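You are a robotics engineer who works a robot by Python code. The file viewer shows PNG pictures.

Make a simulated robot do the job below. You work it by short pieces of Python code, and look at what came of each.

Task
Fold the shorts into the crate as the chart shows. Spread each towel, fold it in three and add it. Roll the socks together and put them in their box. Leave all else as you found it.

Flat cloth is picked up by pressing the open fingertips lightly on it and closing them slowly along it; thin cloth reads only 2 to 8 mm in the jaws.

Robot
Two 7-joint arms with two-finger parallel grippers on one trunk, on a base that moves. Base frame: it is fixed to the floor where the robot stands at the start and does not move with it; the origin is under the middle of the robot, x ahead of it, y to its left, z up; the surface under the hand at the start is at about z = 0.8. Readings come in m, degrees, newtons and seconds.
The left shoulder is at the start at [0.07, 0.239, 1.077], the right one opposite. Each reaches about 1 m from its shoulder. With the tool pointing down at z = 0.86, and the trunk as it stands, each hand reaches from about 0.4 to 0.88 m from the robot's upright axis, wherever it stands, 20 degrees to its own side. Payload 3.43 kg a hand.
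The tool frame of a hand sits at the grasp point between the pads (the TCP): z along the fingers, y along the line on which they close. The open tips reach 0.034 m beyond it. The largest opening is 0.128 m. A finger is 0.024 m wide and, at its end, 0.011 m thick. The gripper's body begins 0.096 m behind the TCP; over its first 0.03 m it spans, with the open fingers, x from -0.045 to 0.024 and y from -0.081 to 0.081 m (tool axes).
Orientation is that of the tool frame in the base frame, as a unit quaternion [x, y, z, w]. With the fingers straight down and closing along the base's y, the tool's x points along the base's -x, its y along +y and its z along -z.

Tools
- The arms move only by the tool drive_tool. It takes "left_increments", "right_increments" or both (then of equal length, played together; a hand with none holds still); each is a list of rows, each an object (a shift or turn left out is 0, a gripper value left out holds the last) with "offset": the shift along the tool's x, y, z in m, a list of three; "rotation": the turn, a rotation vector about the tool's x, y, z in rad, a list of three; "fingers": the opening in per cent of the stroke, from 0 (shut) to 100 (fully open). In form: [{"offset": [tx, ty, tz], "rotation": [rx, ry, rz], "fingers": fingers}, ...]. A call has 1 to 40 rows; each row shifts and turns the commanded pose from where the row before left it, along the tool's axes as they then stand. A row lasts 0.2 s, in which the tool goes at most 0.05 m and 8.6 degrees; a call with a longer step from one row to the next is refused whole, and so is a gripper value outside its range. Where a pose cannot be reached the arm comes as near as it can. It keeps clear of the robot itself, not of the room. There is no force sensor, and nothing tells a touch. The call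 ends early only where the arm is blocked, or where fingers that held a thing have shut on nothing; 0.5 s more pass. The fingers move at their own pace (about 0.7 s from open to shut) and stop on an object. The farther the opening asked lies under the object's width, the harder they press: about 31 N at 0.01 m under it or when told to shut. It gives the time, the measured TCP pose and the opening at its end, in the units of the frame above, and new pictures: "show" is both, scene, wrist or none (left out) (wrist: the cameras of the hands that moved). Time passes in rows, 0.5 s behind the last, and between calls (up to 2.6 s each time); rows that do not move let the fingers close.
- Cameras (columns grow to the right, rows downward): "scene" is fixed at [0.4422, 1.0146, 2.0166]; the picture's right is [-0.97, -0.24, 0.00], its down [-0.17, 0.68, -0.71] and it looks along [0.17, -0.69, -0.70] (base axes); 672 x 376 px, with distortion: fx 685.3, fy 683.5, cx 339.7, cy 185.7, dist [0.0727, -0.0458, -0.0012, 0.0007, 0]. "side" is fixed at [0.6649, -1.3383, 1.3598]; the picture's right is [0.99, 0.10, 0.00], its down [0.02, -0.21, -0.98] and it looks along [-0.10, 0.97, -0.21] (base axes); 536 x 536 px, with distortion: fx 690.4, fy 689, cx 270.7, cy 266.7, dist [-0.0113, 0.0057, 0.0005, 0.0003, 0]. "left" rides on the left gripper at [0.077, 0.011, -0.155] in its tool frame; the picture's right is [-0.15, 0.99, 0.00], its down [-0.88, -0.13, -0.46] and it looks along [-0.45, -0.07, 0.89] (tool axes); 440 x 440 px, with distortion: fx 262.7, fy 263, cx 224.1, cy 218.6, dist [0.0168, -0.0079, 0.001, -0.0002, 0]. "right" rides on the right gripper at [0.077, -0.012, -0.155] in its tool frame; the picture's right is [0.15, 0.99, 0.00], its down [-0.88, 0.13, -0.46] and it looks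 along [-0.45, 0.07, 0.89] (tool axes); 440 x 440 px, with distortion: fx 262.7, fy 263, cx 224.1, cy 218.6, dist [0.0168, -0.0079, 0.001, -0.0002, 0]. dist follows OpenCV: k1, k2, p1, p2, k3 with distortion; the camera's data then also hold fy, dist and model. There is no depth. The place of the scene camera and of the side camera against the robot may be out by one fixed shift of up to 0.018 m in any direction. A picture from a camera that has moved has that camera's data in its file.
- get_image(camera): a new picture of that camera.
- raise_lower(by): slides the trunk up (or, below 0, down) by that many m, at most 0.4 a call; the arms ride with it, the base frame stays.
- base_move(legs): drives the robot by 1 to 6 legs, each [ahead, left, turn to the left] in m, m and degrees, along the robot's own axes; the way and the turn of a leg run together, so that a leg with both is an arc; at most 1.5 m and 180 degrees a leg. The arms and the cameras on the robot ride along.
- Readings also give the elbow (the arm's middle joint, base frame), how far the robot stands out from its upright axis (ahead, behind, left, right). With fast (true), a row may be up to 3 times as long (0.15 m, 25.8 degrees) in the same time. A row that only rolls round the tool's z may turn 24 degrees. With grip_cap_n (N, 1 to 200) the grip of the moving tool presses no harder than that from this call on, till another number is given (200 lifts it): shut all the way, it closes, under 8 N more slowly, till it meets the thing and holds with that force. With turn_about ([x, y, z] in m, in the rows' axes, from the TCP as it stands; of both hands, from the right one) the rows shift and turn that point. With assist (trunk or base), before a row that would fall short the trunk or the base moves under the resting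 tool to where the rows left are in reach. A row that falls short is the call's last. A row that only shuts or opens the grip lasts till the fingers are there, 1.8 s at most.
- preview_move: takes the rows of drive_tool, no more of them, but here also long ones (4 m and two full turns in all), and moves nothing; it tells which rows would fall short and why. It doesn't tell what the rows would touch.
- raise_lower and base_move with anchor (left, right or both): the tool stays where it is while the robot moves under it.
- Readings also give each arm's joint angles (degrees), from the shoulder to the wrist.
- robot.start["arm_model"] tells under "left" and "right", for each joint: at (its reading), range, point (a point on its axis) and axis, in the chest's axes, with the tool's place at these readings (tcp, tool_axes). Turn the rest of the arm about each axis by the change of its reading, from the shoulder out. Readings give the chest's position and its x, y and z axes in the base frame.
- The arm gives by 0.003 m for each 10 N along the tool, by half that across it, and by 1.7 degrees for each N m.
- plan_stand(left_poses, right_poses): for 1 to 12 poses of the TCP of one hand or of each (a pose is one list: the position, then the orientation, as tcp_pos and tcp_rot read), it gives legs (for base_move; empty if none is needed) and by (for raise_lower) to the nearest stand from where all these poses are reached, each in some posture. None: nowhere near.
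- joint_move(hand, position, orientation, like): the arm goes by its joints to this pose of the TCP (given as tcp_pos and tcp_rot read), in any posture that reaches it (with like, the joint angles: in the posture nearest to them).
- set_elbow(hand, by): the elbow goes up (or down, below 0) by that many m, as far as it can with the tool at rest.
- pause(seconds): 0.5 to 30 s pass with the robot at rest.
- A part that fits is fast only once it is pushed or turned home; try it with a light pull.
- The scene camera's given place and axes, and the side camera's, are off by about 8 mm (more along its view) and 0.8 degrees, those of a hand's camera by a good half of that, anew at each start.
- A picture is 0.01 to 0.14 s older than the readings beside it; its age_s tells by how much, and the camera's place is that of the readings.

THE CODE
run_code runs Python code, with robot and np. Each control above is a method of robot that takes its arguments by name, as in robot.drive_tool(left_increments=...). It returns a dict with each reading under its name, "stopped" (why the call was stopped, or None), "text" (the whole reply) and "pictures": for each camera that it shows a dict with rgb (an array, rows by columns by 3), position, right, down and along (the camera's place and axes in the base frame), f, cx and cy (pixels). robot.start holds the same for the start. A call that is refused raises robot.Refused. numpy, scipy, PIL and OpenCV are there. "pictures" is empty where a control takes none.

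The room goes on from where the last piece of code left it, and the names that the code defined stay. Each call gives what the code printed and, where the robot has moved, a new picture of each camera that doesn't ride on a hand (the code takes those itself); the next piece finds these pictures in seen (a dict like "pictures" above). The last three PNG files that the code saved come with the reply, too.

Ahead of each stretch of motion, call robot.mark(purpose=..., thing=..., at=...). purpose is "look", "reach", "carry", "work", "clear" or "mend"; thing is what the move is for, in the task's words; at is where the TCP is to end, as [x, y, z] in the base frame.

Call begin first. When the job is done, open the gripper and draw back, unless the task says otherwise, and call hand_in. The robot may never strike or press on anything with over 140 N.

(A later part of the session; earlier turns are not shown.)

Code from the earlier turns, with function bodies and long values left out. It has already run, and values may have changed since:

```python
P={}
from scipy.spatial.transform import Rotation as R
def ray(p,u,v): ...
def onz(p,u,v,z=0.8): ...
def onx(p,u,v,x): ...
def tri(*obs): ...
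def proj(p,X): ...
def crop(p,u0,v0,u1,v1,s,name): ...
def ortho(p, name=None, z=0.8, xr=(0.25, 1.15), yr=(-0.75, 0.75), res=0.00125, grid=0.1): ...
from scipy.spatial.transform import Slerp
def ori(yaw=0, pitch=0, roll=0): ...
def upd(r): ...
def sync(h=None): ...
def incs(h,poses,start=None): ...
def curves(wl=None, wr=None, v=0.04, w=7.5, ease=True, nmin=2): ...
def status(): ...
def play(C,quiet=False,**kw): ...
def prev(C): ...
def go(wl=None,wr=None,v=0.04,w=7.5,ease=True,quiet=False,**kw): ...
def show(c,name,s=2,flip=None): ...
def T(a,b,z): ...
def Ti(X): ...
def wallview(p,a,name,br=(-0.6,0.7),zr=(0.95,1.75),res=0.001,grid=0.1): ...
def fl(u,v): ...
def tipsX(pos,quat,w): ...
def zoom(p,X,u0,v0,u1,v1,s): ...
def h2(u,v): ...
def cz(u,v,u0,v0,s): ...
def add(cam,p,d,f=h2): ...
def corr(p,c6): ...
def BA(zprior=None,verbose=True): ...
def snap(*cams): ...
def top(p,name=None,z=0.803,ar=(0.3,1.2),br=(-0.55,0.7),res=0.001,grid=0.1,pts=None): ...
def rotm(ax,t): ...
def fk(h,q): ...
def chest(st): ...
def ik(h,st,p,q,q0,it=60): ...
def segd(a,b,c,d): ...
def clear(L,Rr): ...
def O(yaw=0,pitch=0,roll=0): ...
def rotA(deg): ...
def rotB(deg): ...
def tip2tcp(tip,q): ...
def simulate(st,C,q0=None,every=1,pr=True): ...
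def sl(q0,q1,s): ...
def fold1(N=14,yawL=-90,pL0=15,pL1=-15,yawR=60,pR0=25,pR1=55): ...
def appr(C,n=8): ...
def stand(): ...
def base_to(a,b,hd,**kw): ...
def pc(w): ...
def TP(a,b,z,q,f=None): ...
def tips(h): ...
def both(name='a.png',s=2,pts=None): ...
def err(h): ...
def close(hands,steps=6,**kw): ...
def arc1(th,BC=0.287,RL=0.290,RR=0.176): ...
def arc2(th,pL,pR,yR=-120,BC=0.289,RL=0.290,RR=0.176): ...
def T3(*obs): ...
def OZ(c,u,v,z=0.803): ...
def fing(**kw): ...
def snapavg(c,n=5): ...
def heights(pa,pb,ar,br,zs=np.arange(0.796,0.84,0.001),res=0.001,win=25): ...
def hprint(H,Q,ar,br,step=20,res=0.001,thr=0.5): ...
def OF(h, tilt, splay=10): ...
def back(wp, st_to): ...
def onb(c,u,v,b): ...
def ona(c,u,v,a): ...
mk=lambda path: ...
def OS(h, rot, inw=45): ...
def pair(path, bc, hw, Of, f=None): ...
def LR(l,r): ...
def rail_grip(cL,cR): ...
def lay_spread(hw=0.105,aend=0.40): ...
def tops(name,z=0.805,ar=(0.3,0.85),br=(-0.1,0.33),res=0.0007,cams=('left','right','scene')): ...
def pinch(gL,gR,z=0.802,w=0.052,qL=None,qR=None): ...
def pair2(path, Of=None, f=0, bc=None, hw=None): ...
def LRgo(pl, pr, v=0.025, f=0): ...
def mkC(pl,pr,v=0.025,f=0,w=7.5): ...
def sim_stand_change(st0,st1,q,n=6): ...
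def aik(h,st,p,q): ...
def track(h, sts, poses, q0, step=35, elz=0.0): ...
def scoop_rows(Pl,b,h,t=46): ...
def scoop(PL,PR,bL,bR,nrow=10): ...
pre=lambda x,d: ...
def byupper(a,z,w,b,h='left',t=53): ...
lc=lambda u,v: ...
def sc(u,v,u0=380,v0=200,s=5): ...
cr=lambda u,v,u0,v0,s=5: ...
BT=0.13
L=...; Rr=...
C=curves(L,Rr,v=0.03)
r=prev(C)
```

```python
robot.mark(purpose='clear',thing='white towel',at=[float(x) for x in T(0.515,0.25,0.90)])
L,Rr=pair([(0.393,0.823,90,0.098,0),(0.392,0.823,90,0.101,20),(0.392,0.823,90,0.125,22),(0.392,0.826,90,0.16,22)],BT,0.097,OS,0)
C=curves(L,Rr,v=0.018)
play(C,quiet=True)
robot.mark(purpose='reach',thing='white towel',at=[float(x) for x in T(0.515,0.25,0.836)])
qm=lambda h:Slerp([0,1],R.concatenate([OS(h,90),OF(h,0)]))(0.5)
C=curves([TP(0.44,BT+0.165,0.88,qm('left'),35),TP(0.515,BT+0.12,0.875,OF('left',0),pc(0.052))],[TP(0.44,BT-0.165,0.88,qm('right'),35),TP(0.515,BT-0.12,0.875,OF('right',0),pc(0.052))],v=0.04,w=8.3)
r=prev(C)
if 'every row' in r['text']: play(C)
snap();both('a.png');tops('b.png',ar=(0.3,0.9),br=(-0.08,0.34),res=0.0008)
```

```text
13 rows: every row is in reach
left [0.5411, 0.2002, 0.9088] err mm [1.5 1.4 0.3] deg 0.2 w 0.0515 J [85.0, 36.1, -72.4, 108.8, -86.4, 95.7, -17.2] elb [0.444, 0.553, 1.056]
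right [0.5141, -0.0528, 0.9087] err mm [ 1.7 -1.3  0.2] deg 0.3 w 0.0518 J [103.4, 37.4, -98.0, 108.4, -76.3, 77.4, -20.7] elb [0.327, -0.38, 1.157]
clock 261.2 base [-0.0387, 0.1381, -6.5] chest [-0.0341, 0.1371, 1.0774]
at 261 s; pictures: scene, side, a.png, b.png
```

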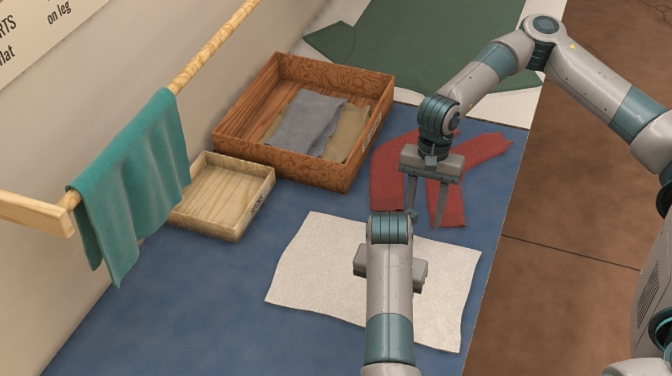

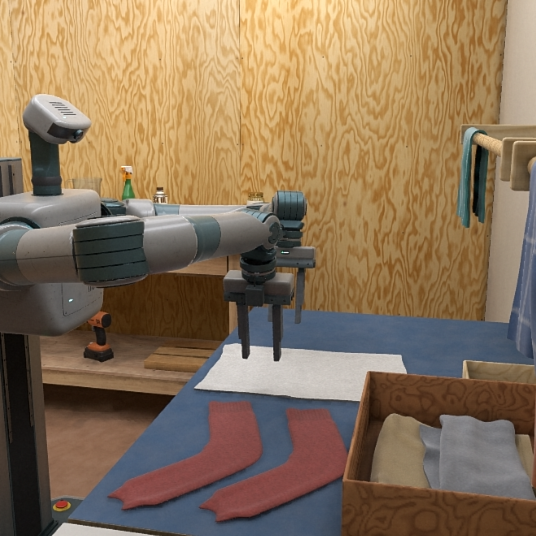

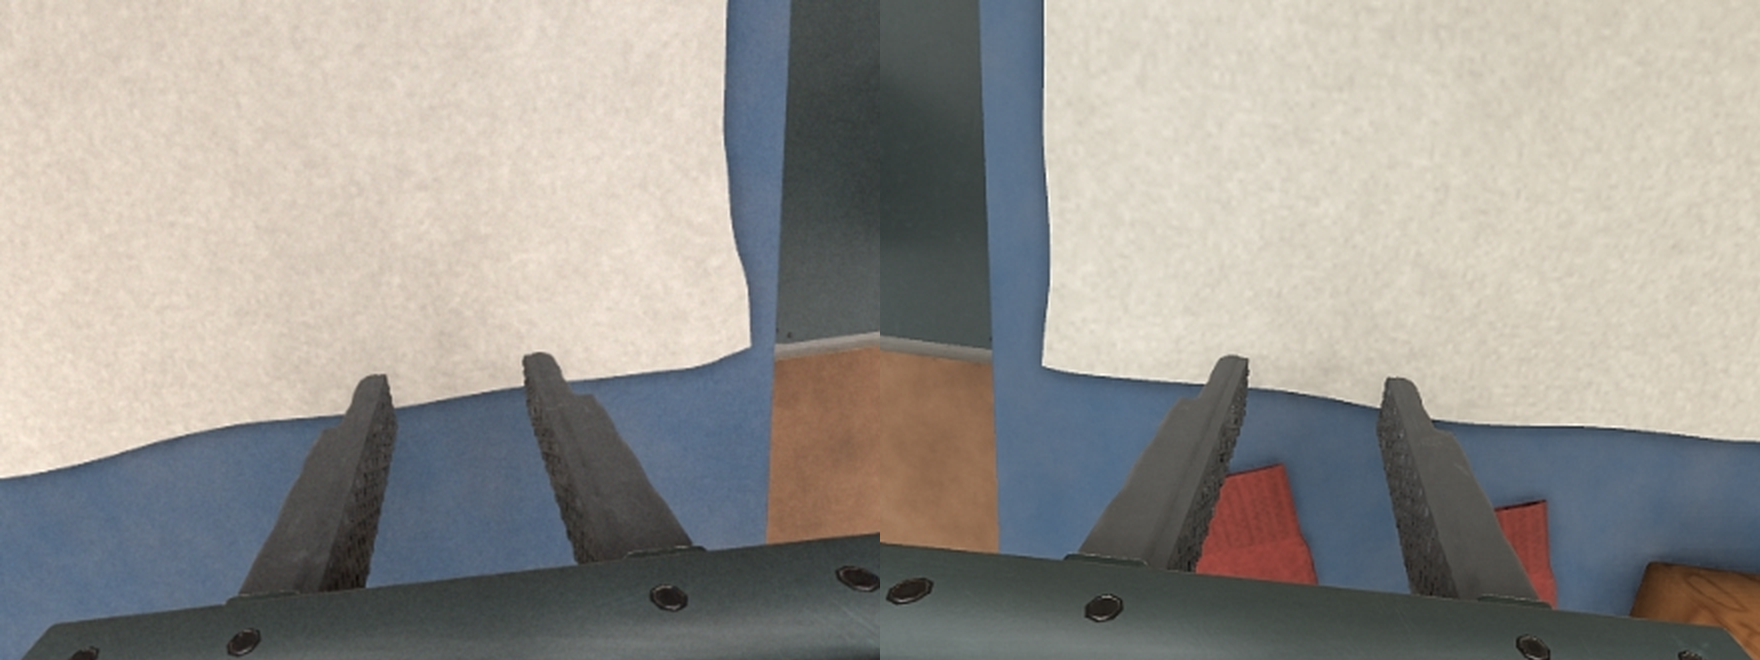

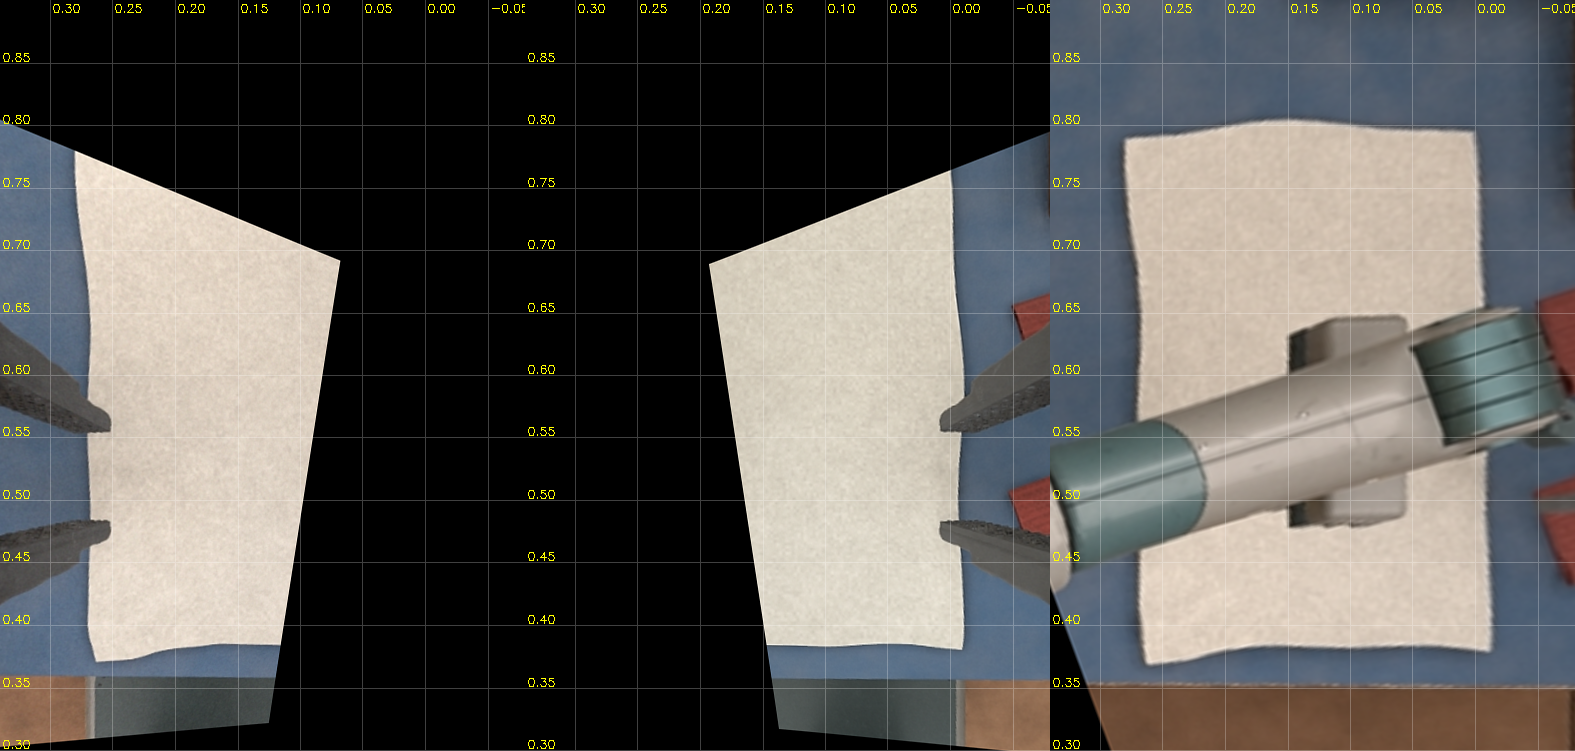

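```python
gL=(0.501,0.246);gR=(0.509,0.016)
pinch(gL,gR)
snap();both('a.png')
```

```text
give [0.5 0.8 3.1] [ 0.9 -0.5  2.8]
left [0.5262, 0.1969, 0.839] err mm [0.9 0.6 3.6] deg 0.5 w 0.0042 J [78.6, 37.0, -75.2, 112.3, -93.1, 90.8, -16.2] elb [0.437, 0.56, 1.014]
right [0.5075, -0.0453, 0.8386] err mm [ 0.4 -0.4  3.2] deg 0.3 w 0.0053 J [98.2, 36.8, -101.9, 110.6, -83.6, 71.5, -17.9] elb [0.335, -0.378, 1.122]
clock 269.6 base [-0.0387, 0.1381, -6.5] chest [-0.0356, 0.1372, 1.0769]
at 270 s; pictures: scene, side, a.png
```

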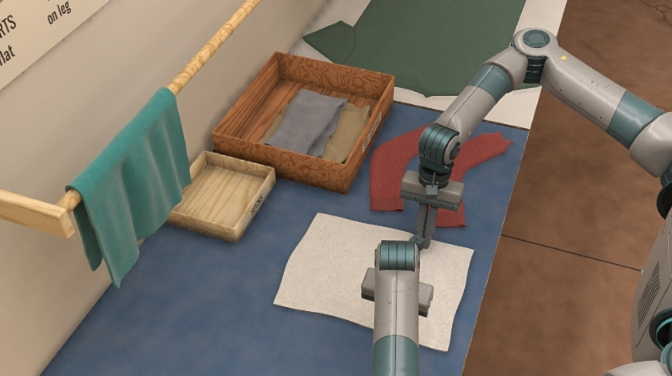

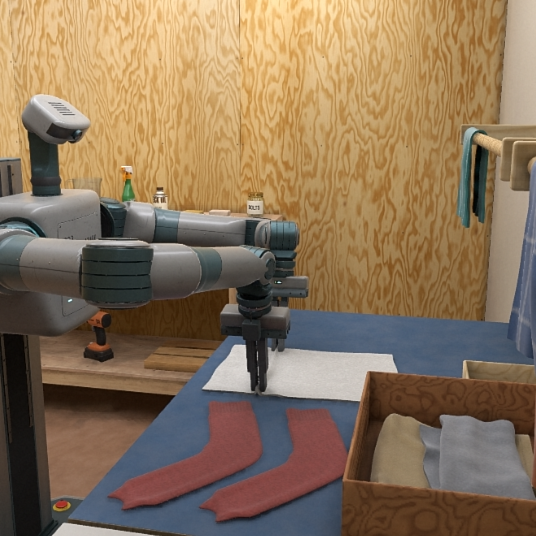

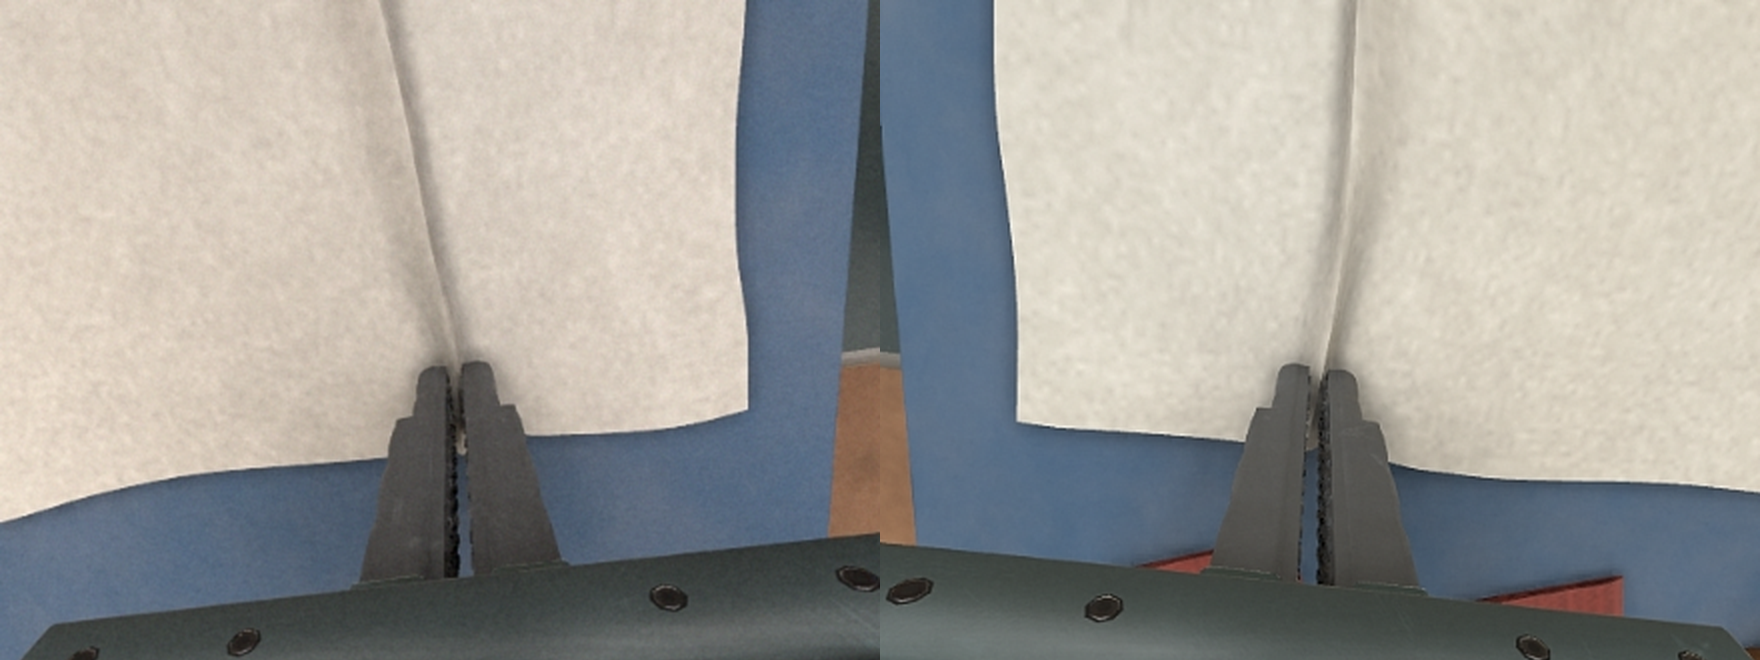

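```python
BF=0.131;HW=0.1155
robot.mark(purpose='work',thing='white towel',at=[float(x) for x in T(0.40,0.25,0.84)])
LRgo([(0.504,BF+HW,0.83,0),(0.535,BF+HW,0.92,0),(0.575,BF+HW,1.02,0),(0.60,BF+HW,1.095,0)],[(0.509,BF-HW,0.83,0),(0.535,BF-HW,0.92,0),(0.575,BF-HW,1.02,0),(0.60,BF-HW,1.095,0)],v=0.033)
base_to(-0.255,0.131,0)
print(tips('left'),tips('right'))
```

```text
left [0.625, 0.1869, 1.1283] err mm [ 1.2  0.8 -0.2] deg 0.4 w 0.0042 J [112.4, 25.7, -82.7, 75.1, -68.0, 102.6, -34.7] elb [0.441, 0.483, 1.235]
right [0.5988, -0.056, 1.1289] err mm [ 1.3 -0.7  0.4] deg 0.1 w 0.0053 J [117.0, 25.7, -91.2, 74.7, -62.7, 98.0, -37.1] elb [0.341, -0.303, 1.259]
clock 272.4 base [-0.0387, 0.1381, -6.5] chest [-0.0338, 0.1372, 1.0779]
stopped None stand [-0.248  0.13  -0.2    1.078]
[0.4042 0.248  1.0941] [0.4059 0.0156 1.0947]
at 275 s; pictures: scene, side
```

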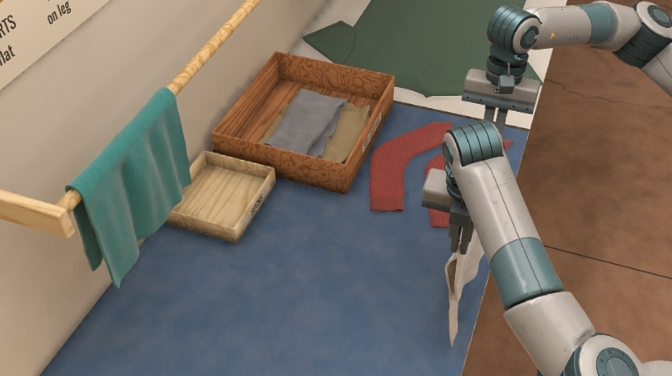

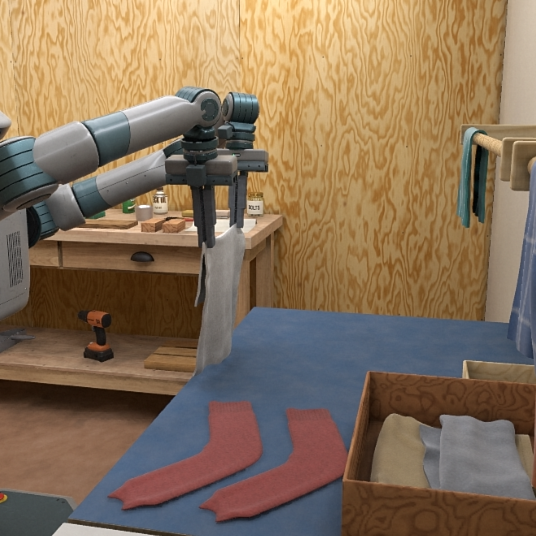

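```python
snap();both('a.png');crop(P['side'],130,200,330,420,5,'b.png');crop(P['scene'],360,120,560,376,4,'c.png')
```

```text
at 277 s; pictures: a.png, b.png, c.png
```

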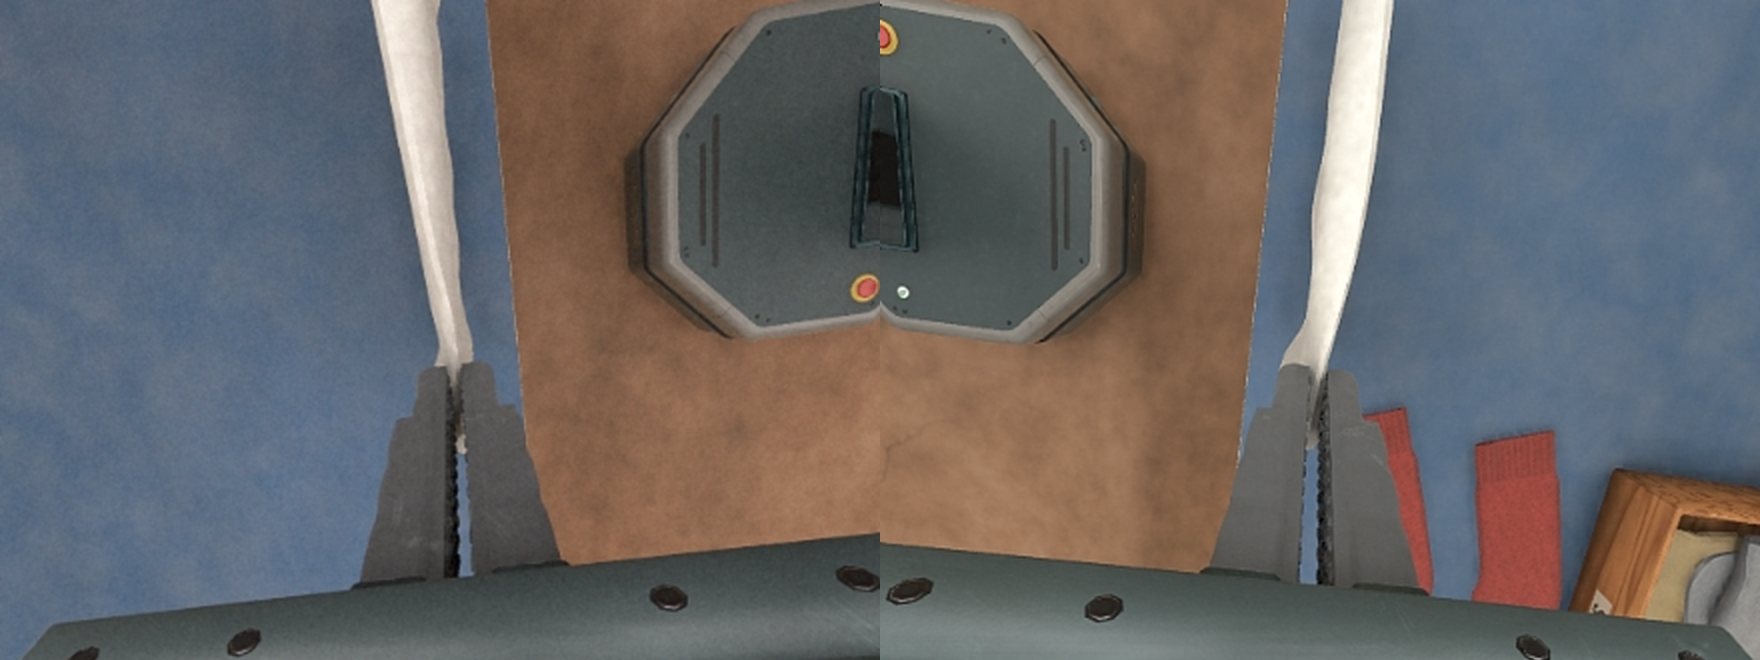

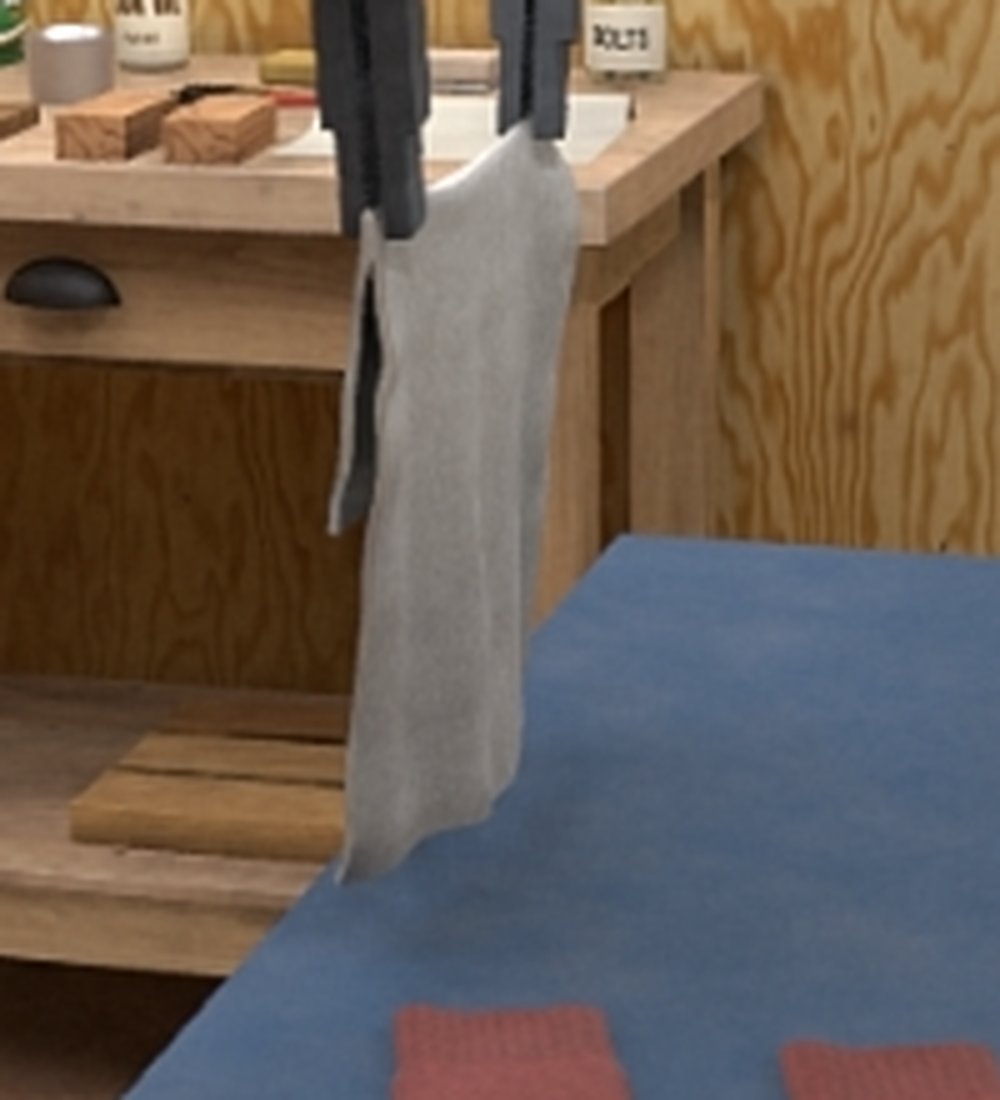

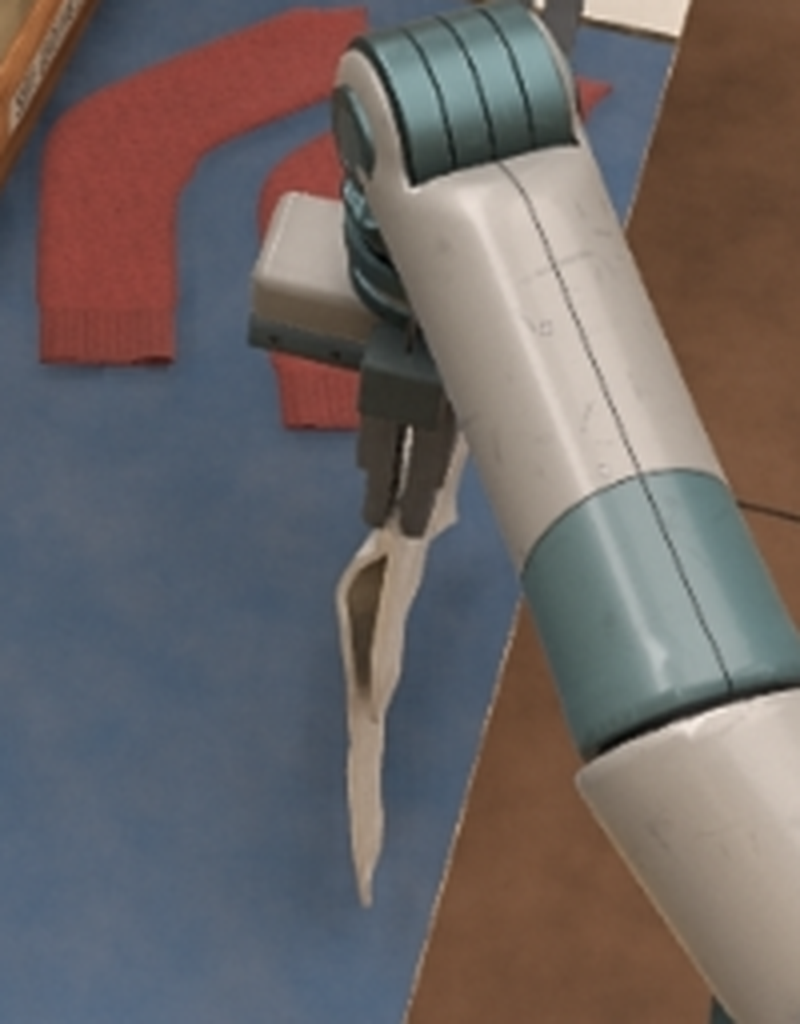

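```python
print('R long',onb(P['side'],*cr(341,882,130,200),-0.005),'R short',onb(P['side'],*cr(334,535,130,200),-0.005))
print('L long',T3((P['side'],*cr(515,780,130,200)),(P['scene'],*cr(367,908,360,120,4))))
pth=[(0.410,1.072,0),(0.44,1.043,3),(0.49,0.992,10),(0.535,0.947,18)]
LRgo([(a,BF+HW,z,t) for a,z,t in pth],[(a,BF-HW,z,t) for a,z,t in pth],v=0.022)
snap();both('a.png');crop(P['side'],130,230,330,420,5,'b.png');tops('c.png',ar=(0.3,0.65),br=(-0.08,0.34),res=0.0008)
```

```text
R long [ 0.3874 -0.005   0.829 ] R short [ 0.3879 -0.005   0.9752]
L long (array([0.3897, 0.2425, 0.7846]), [0.0038, 0.0038])
left [0.5483, 0.1941, 0.9796] err mm [-0.5 -0.2  0.8] deg 0.2 w 0.0042 J [100.0, 26.2, -87.4, 76.2, -90.2, 79.4, -40.8] elb [0.267, 0.504, 1.149]
right [0.5219, -0.0467, 0.9794] err mm [-0.7  0.4  0.6] deg 0.1 w 0.0053 J [105.2, 26.0, -96.9, 76.3, -84.1, 73.9, -40.8] elb [0.176, -0.288, 1.179]
clock 281.7 base [-0.2327, 0.1562, -6.4] chest [-0.2296, 0.1555, 1.0777]
at 282 s; pictures: scene, side, a.png, b.png, c.png
```

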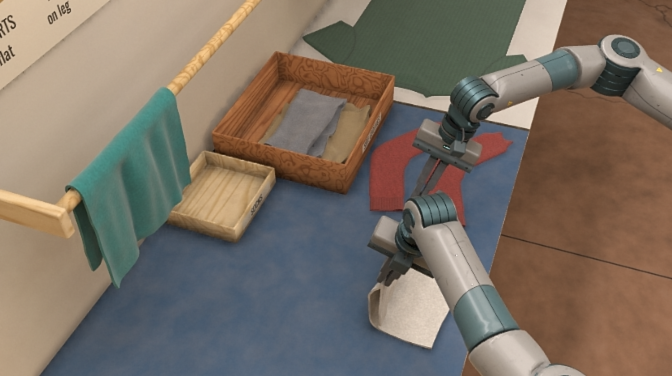

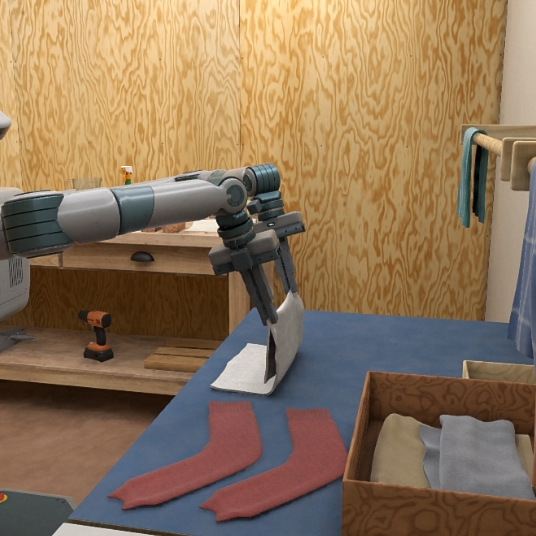

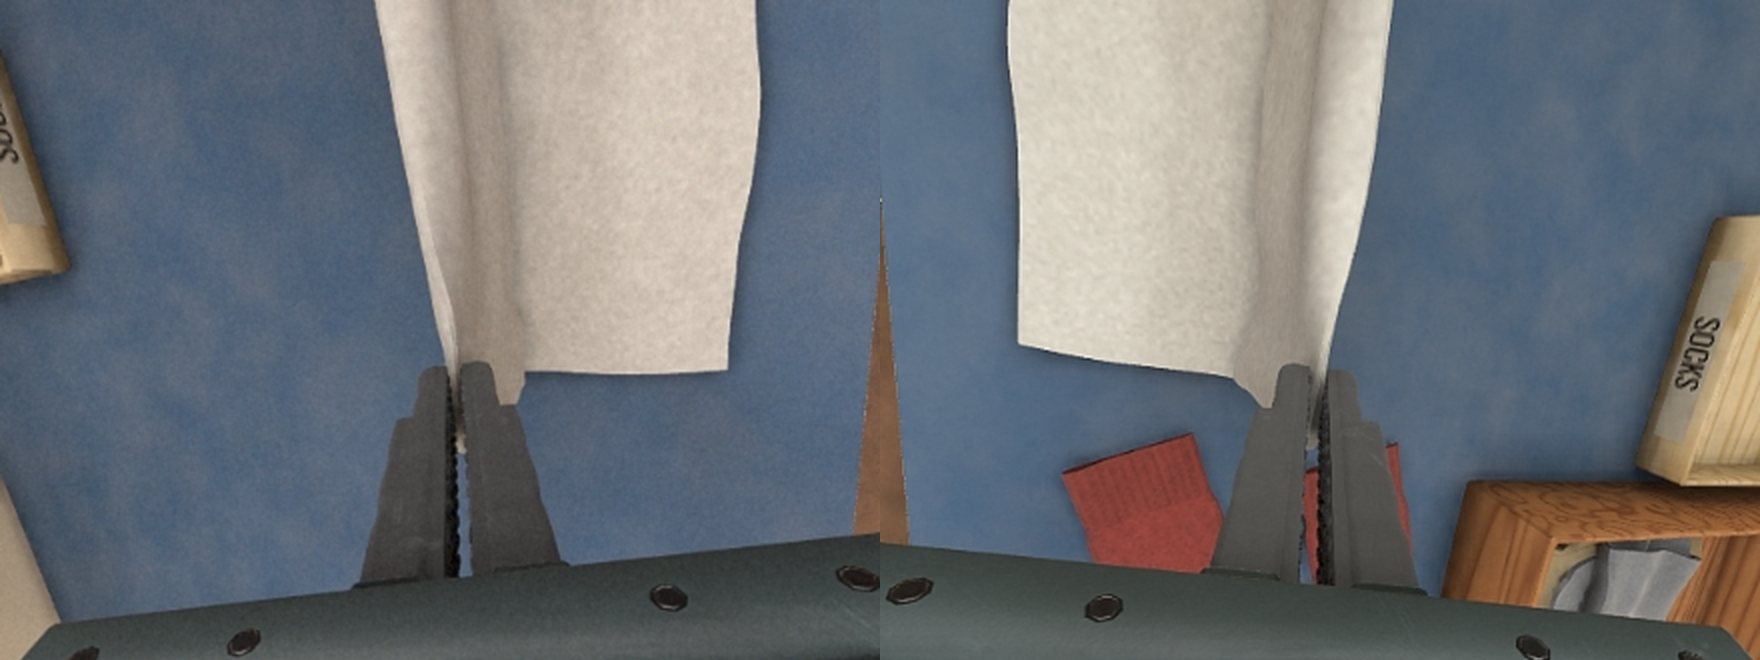

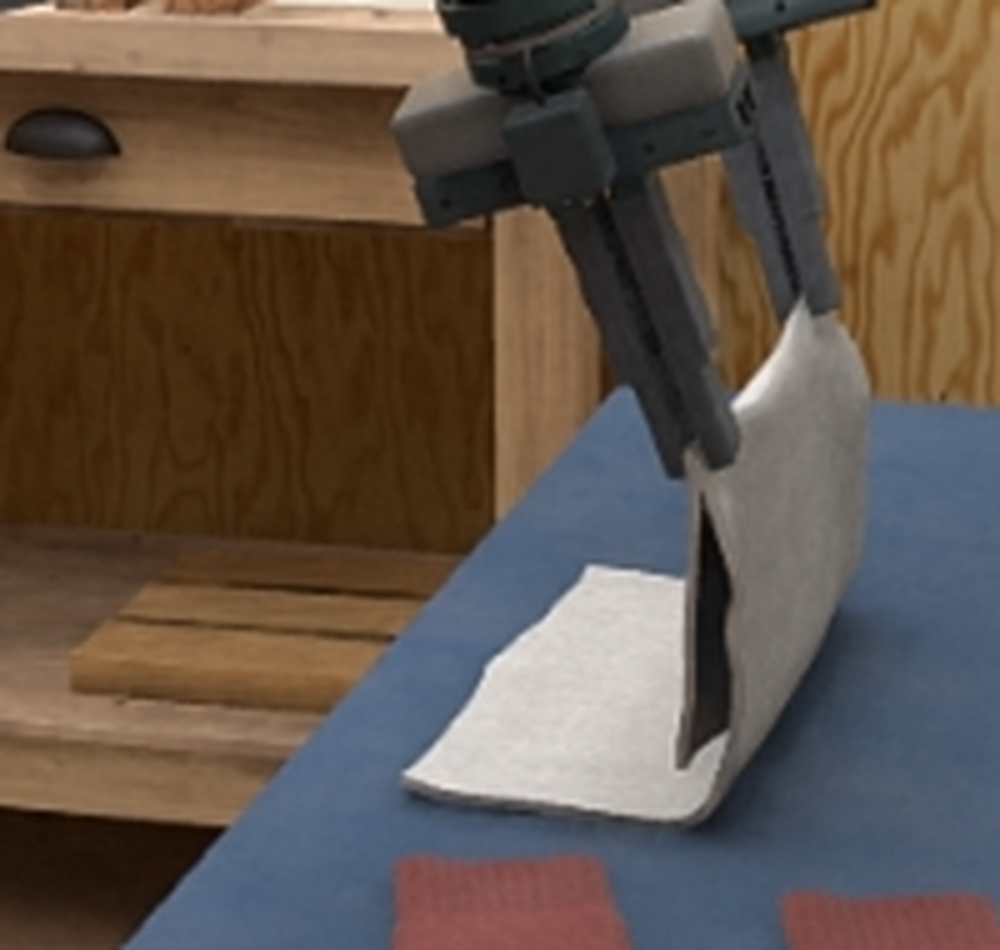

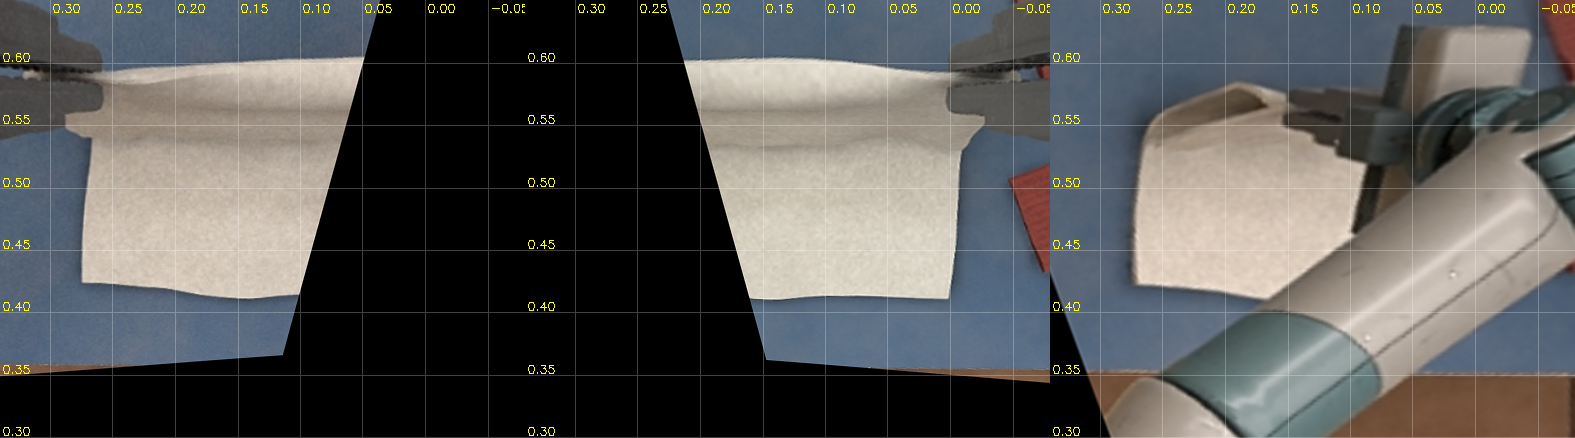

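```python
pth=[(0.533,0.924,20),(0.505,0.895,24),(0.47,0.861,22),(0.442,0.833,16),(0.424,0.817,10)]
LRgo([(a+0.009*min(1,i/2),BF+HW,z,t) for i,(a,z,t) in enumerate(pth)],[(a,BF-HW,z,t) for a,z,t in pth],v=0.02)
snap();both('a.png');crop(P['side'],130,260,330,420,5,'b.png');tops('c.png',z=0.81,ar=(0.3,0.65),br=(-0.08,0.34),res=0.0008)
```

```text
left [0.4514, 0.2048, 0.8509] err mm [-0.5  0.   0.9] deg 0.4 w 0.0042 J [92.0, 33.2, -92.4, 95.7, -93.1, 74.6, -27.7] elb [0.256, 0.553, 1.09]
right [0.4157, -0.035, 0.8508] err mm [-1.1  0.6  0.8] deg 0.3 w 0.0053 J [98.3, 33.0, -101.8, 97.6, -88.9, 68.4, -26.4] elb [0.159, -0.335, 1.127]
clock 285.6 base [-0.2327, 0.1562, -6.4] chest [-0.2302, 0.1556, 1.0784]
at 286 s; pictures: scene, side, a.png, b.png, c.png
```

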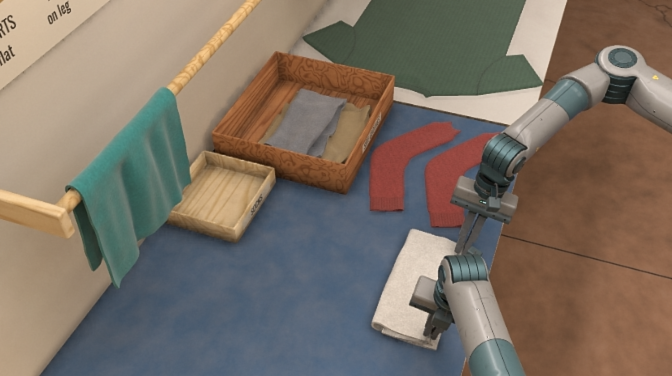

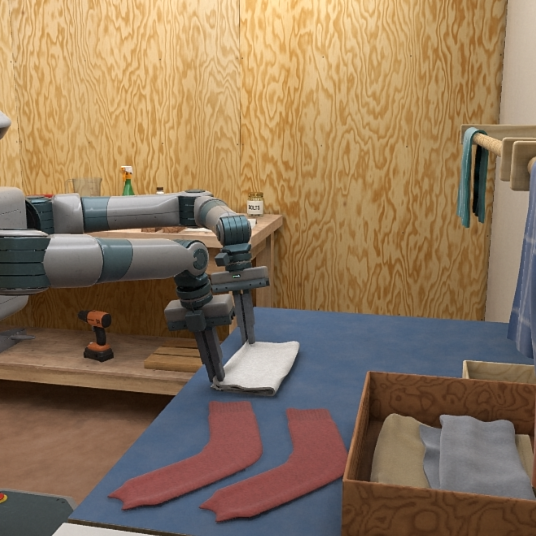

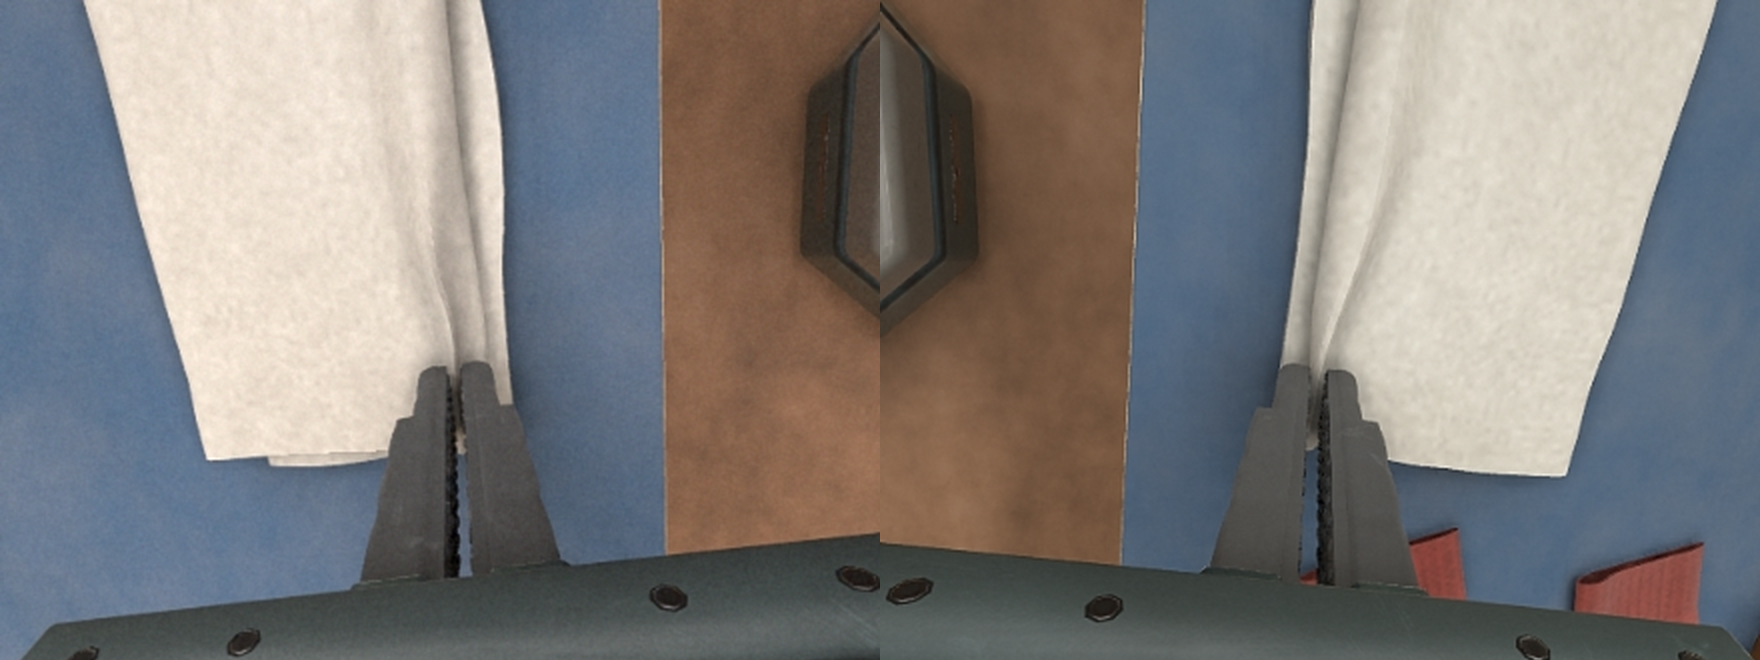

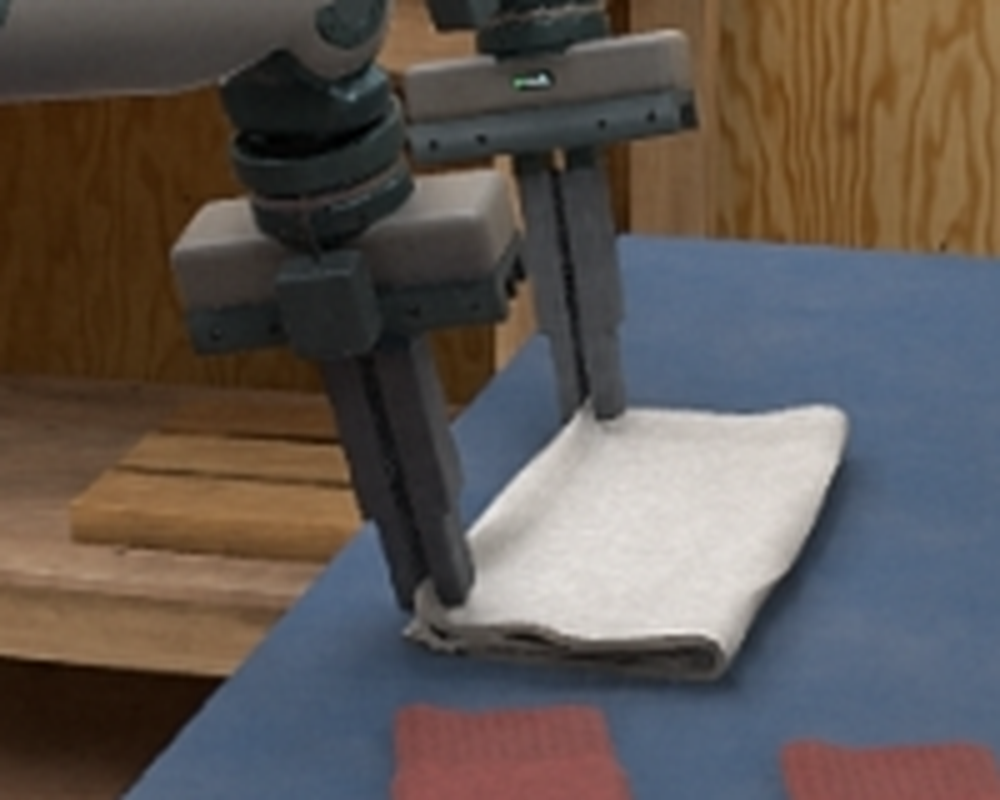

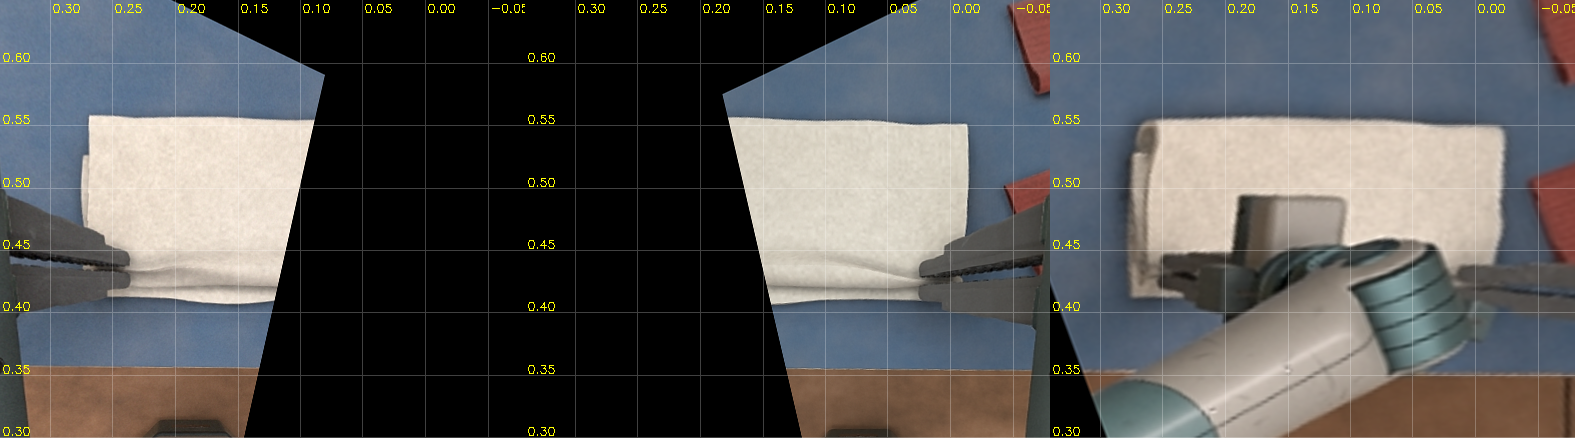

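```python
robot.mark(purpose='reach',thing='white towel',at=[float(x) for x in T(0.35,0.245,0.84)])
pl=[(0.430,0.8095,8),(0.415,0.8085,8),(0.38,0.8085,8),(0.348,0.8088,8)]
pr=[(0.421,0.8095,8),(0.407,0.8085,8),(0.374,0.8085,8),(0.344,0.8088,8)]
LRgo([(a,BF+HW,z,t) for a,z,t in pl],[(a,BF-HW,z,t) for a,z,t in pr],v=0.016)
snap();both('a.png');crop(P['side'],130,260,330,420,5,'b.png');tops('c.png',z=0.80,ar=(0.28,0.6),br=(-0.08,0.34),res=0.0008)
```

```text
left [0.3676, 0.213, 0.8442] err mm [-1.  -0.8  2.2] deg 0.3 w 0.0042 J [91.7, 37.6, -92.5, 111.2, -94.6, 76.1, -16.5] elb [0.242, 0.583, 1.087]
right [0.3371, -0.0269, 0.8431] err mm [-1.3  0.2  1.1] deg 0.4 w 0.0056 J [99.4, 37.0, -103.1, 112.1, -91.4, 68.5, -15.6] elb [0.14, -0.359, 1.129]
clock 287.6 base [-0.2327, 0.1562, -6.4] chest [-0.2311, 0.1556, 1.0775]
at 288 s; pictures: scene, side, a.png, b.png, c.png
```

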